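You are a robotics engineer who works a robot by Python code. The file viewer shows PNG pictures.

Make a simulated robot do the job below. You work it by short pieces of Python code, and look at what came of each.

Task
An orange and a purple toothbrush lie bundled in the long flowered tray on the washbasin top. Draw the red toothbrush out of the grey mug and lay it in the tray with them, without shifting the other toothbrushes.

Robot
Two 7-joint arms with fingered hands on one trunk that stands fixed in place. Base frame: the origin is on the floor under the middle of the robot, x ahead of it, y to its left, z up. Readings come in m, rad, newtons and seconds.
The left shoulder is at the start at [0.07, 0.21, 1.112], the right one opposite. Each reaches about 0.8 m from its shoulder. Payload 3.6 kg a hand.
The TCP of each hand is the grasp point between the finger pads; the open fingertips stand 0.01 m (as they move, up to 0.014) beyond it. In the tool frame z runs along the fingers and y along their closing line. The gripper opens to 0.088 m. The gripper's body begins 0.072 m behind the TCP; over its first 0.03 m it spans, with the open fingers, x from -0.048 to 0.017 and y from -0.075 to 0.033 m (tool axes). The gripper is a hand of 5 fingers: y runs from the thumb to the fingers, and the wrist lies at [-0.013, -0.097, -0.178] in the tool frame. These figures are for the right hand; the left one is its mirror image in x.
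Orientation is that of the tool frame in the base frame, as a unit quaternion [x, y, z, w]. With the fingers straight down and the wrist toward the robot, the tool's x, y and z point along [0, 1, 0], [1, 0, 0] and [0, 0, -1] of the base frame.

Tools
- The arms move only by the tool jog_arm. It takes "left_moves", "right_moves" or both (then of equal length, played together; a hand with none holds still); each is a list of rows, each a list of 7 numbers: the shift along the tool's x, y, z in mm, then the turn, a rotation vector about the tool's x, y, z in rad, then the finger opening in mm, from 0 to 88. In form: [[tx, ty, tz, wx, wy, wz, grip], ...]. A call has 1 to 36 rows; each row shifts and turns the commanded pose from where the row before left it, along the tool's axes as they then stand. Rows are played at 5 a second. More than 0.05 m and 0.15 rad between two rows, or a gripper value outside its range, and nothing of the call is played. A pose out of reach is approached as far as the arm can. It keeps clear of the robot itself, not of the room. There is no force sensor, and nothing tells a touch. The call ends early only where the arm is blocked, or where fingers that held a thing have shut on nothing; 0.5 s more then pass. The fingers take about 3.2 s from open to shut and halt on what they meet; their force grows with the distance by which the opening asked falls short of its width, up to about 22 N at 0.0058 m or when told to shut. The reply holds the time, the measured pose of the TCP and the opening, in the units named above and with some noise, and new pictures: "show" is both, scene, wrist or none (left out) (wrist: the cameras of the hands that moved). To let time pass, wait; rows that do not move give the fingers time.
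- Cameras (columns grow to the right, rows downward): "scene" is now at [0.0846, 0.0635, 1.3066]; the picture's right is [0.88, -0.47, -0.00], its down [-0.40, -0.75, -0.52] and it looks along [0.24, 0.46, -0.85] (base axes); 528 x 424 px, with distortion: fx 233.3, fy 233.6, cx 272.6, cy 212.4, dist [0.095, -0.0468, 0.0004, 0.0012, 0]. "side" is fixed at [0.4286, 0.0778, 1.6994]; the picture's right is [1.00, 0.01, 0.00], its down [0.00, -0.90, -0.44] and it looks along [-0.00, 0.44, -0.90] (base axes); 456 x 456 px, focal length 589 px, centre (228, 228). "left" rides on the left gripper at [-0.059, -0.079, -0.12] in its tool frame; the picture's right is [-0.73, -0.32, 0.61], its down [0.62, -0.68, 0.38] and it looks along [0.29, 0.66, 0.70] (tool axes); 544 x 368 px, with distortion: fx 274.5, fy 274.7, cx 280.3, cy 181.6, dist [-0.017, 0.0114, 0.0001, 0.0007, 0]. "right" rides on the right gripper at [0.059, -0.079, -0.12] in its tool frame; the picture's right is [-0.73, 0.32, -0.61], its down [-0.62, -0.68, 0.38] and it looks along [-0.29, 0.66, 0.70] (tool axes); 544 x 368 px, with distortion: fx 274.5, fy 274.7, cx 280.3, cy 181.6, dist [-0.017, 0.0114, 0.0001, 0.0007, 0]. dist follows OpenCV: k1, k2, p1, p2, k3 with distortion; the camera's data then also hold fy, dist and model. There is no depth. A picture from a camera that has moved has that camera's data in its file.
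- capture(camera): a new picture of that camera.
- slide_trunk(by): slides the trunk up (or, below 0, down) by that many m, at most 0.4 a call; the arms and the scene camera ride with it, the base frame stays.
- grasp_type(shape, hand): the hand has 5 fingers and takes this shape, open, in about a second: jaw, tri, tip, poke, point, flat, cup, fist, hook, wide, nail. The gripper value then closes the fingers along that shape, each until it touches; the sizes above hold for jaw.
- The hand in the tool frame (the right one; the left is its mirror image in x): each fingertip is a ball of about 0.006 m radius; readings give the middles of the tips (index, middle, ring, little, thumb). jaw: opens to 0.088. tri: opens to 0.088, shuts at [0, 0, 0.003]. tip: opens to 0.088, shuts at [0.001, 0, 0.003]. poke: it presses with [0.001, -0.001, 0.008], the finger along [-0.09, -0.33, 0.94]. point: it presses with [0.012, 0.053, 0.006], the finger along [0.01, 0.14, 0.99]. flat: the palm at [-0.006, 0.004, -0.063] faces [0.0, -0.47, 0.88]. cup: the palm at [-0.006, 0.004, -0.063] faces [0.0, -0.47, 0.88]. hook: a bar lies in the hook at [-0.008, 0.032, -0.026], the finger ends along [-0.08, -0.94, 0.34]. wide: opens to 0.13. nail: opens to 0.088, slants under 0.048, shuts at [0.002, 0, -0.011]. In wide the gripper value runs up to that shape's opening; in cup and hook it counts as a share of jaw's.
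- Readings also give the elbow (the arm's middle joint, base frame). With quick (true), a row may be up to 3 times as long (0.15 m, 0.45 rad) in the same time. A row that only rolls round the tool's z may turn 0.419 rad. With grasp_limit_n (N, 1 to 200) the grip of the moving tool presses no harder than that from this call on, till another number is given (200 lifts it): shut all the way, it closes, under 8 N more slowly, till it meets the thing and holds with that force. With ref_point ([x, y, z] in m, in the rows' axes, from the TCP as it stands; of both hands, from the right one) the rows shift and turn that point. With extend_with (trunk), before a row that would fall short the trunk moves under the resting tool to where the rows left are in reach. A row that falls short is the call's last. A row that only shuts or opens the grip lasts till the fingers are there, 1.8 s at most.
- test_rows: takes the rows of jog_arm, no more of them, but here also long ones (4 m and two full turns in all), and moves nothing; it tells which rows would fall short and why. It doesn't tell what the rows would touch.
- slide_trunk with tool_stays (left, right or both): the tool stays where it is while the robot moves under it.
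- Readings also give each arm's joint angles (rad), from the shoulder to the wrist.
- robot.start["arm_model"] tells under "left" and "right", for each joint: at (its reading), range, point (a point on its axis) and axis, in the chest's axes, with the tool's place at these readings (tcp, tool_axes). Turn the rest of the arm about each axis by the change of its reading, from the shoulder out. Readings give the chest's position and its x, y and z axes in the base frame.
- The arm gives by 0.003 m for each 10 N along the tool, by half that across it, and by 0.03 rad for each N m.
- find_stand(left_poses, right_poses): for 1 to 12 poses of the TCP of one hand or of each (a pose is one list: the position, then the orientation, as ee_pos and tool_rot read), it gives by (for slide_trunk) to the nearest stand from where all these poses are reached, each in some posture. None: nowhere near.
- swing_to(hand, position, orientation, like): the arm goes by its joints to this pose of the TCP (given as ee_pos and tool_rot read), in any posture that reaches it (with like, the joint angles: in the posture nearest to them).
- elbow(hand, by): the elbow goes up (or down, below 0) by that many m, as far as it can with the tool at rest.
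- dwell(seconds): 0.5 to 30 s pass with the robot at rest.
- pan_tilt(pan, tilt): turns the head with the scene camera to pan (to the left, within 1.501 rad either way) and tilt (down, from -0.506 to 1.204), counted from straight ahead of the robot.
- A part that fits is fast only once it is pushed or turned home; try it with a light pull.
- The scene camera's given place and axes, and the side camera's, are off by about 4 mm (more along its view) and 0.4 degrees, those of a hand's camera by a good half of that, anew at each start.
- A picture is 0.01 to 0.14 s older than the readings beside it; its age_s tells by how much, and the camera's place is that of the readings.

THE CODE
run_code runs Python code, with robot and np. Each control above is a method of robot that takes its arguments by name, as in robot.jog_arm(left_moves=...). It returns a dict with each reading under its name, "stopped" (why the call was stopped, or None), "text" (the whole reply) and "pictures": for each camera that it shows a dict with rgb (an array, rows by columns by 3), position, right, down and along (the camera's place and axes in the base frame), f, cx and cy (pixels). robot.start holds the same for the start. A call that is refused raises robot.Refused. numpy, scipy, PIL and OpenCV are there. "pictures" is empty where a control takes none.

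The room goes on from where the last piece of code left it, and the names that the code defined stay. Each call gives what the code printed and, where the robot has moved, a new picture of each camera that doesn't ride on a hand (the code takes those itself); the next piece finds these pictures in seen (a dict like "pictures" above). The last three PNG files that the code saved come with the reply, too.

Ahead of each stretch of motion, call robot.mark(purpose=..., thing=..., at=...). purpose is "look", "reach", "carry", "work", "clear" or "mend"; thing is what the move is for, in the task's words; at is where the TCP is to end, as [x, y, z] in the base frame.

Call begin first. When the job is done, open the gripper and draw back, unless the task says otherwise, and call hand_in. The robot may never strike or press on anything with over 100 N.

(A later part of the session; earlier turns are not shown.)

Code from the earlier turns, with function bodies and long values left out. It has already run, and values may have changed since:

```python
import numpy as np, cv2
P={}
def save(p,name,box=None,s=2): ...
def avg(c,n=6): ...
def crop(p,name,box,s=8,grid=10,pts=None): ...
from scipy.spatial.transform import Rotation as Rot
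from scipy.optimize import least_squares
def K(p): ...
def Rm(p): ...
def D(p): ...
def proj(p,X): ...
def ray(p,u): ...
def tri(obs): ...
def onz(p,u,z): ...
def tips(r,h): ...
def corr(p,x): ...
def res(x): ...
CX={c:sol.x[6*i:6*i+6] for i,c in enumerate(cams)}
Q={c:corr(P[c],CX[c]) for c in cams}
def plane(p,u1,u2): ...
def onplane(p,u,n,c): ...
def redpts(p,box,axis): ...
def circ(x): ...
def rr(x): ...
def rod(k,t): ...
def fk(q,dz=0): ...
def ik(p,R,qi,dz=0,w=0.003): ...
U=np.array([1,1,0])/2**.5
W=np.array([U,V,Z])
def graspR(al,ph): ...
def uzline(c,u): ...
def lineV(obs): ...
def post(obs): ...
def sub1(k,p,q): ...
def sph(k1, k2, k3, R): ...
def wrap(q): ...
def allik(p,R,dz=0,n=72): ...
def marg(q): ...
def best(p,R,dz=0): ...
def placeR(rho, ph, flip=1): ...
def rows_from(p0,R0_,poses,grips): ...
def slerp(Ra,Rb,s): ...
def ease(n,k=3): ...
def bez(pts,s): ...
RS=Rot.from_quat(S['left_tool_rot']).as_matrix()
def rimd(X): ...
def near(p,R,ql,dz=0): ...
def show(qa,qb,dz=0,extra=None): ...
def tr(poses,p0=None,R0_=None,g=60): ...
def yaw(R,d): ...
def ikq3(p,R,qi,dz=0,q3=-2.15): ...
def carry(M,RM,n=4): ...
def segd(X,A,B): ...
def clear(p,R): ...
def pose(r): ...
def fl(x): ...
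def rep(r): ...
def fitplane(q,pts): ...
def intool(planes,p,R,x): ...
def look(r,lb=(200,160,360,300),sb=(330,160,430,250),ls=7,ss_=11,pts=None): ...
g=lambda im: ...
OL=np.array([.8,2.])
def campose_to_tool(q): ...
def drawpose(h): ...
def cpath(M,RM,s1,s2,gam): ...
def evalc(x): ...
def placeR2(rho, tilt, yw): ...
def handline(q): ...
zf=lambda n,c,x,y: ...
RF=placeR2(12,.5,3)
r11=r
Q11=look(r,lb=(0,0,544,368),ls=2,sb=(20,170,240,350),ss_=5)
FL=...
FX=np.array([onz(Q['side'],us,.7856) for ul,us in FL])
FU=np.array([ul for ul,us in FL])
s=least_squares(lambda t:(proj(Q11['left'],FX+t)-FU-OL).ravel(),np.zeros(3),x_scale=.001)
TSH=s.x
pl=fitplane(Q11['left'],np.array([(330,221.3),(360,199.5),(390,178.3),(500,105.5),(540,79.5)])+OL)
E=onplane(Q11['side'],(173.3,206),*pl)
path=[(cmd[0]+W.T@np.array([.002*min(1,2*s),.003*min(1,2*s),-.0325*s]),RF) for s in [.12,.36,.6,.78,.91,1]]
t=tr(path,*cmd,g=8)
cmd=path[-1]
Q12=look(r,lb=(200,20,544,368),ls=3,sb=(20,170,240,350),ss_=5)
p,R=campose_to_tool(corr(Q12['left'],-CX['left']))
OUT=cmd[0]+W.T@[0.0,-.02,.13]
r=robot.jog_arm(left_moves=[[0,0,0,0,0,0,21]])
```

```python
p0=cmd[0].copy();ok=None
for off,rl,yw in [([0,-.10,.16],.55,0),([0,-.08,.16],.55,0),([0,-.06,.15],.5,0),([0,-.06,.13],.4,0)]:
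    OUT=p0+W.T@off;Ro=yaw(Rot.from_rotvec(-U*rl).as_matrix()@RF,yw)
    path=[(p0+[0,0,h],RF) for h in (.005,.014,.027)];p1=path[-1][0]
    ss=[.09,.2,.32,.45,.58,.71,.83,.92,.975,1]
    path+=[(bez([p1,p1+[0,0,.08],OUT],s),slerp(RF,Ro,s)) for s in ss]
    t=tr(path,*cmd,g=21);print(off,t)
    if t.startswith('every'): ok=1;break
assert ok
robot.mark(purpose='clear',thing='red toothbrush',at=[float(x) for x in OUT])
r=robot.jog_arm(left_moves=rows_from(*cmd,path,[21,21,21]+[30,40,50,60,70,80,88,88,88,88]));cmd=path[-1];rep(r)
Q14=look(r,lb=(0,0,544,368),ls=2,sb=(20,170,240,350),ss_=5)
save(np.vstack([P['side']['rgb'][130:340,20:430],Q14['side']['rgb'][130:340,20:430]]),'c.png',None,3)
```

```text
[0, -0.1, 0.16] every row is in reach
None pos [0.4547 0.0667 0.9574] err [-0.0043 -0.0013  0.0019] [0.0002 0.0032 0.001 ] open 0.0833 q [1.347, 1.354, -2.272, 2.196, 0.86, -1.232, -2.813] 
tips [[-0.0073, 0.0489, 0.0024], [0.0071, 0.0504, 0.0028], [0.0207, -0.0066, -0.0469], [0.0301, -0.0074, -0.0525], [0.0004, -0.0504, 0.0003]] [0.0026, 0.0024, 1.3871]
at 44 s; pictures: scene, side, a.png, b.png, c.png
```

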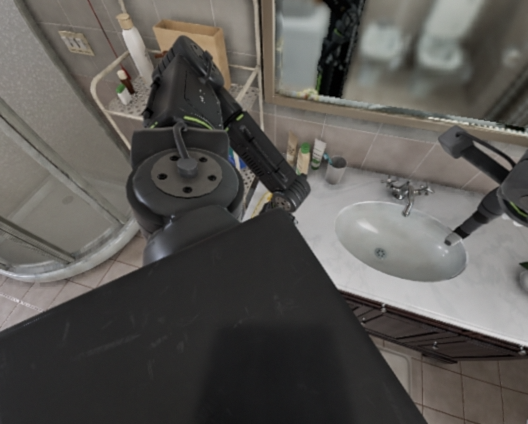

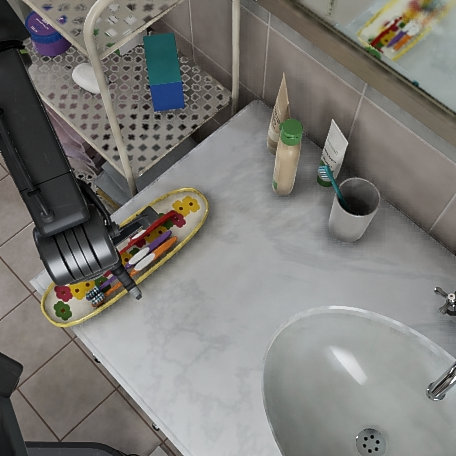

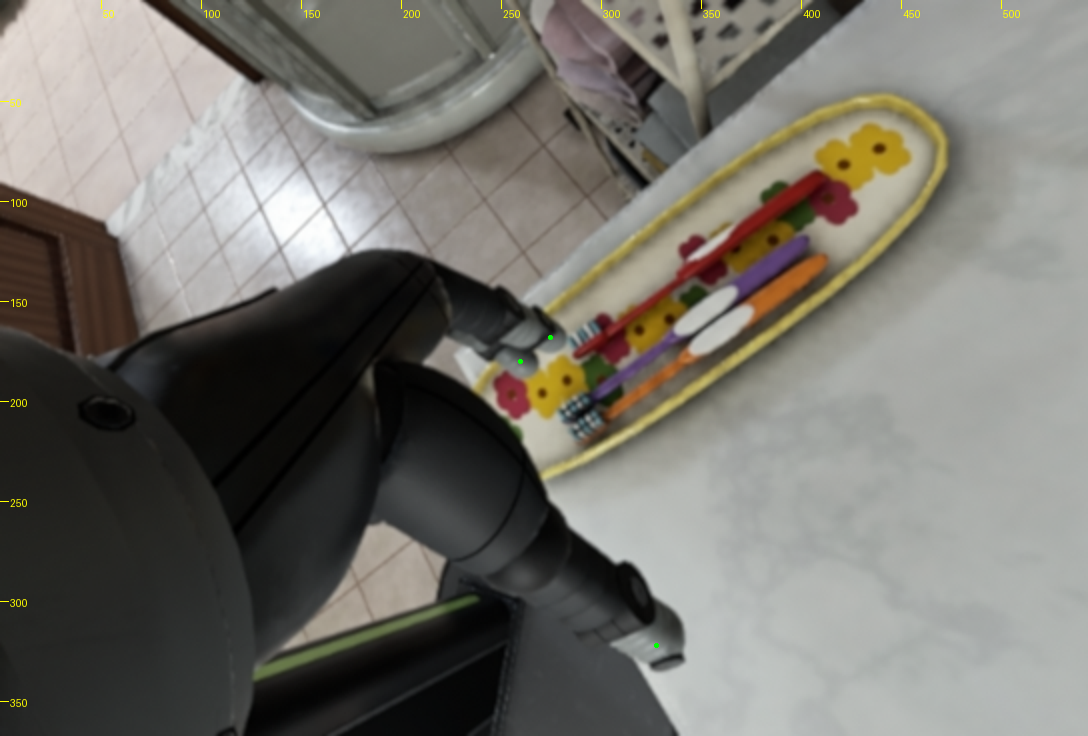

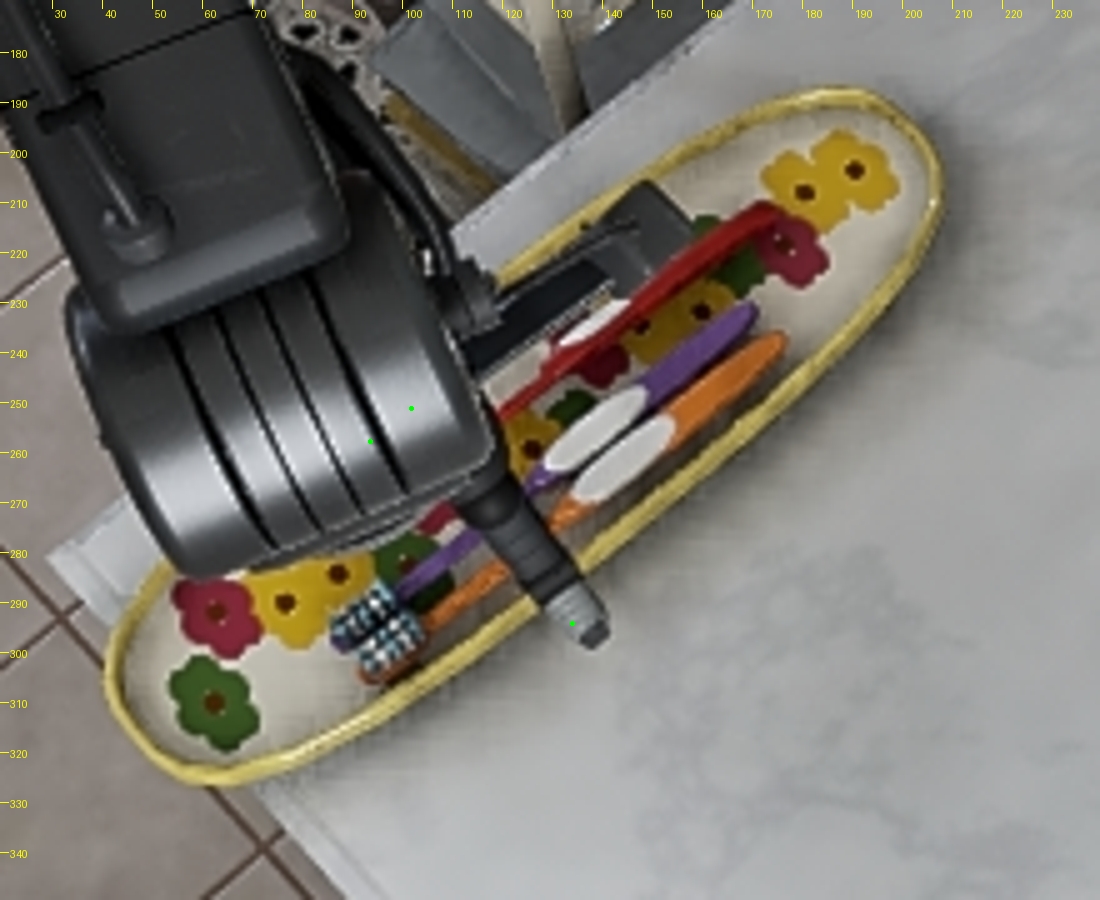

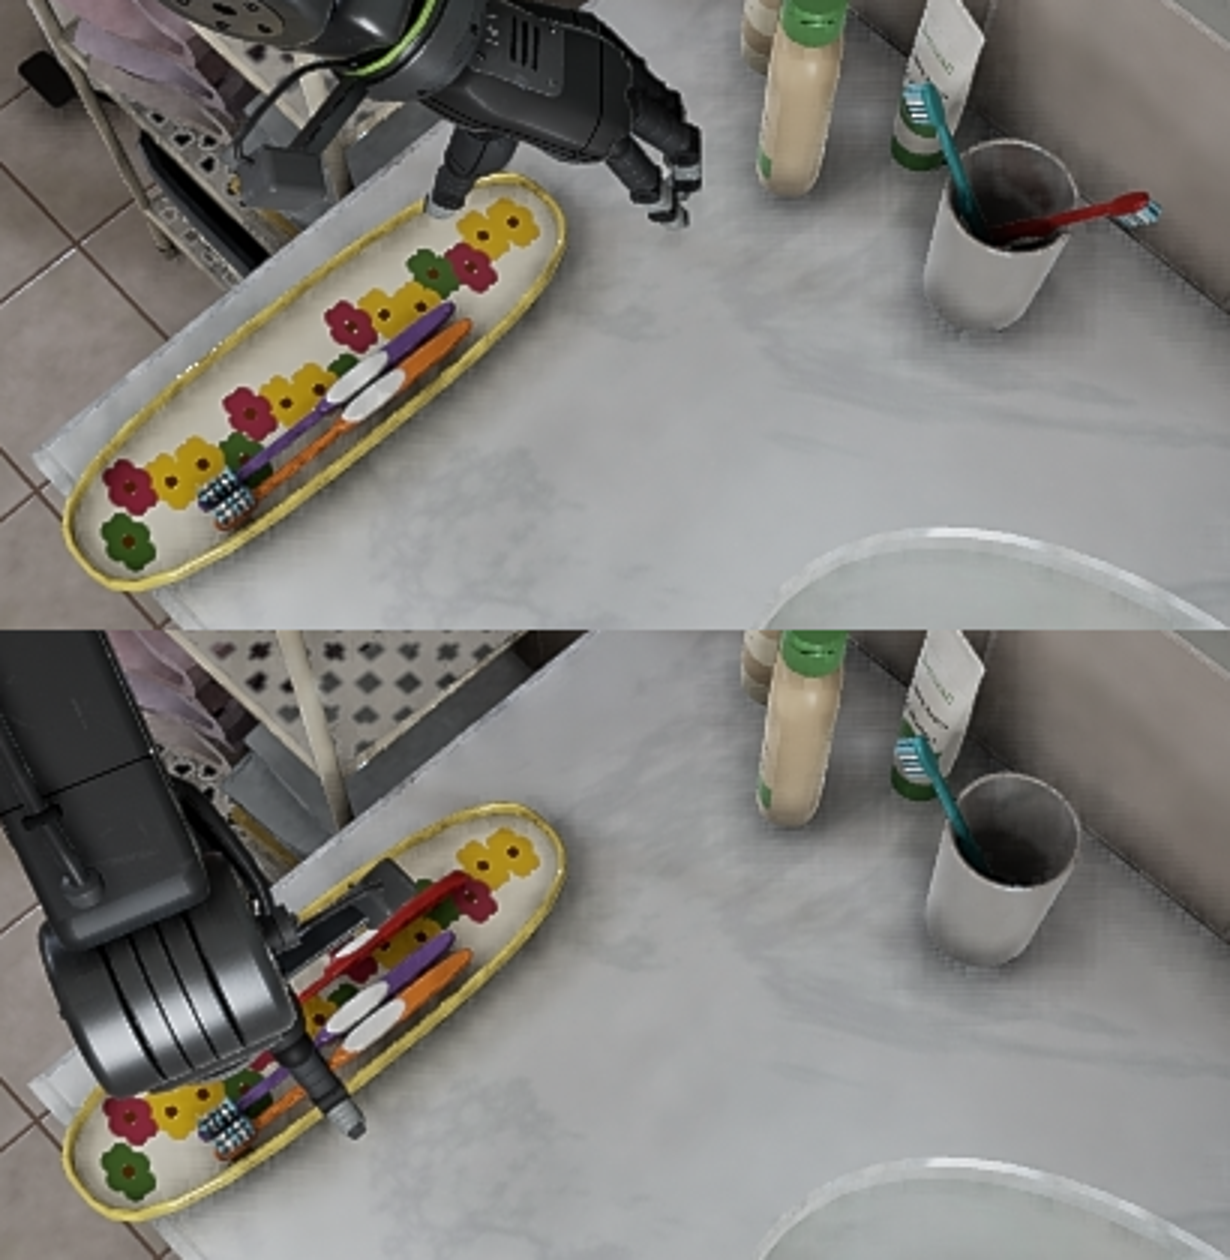

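Request:
hand_in()

```text
Handed in.
```

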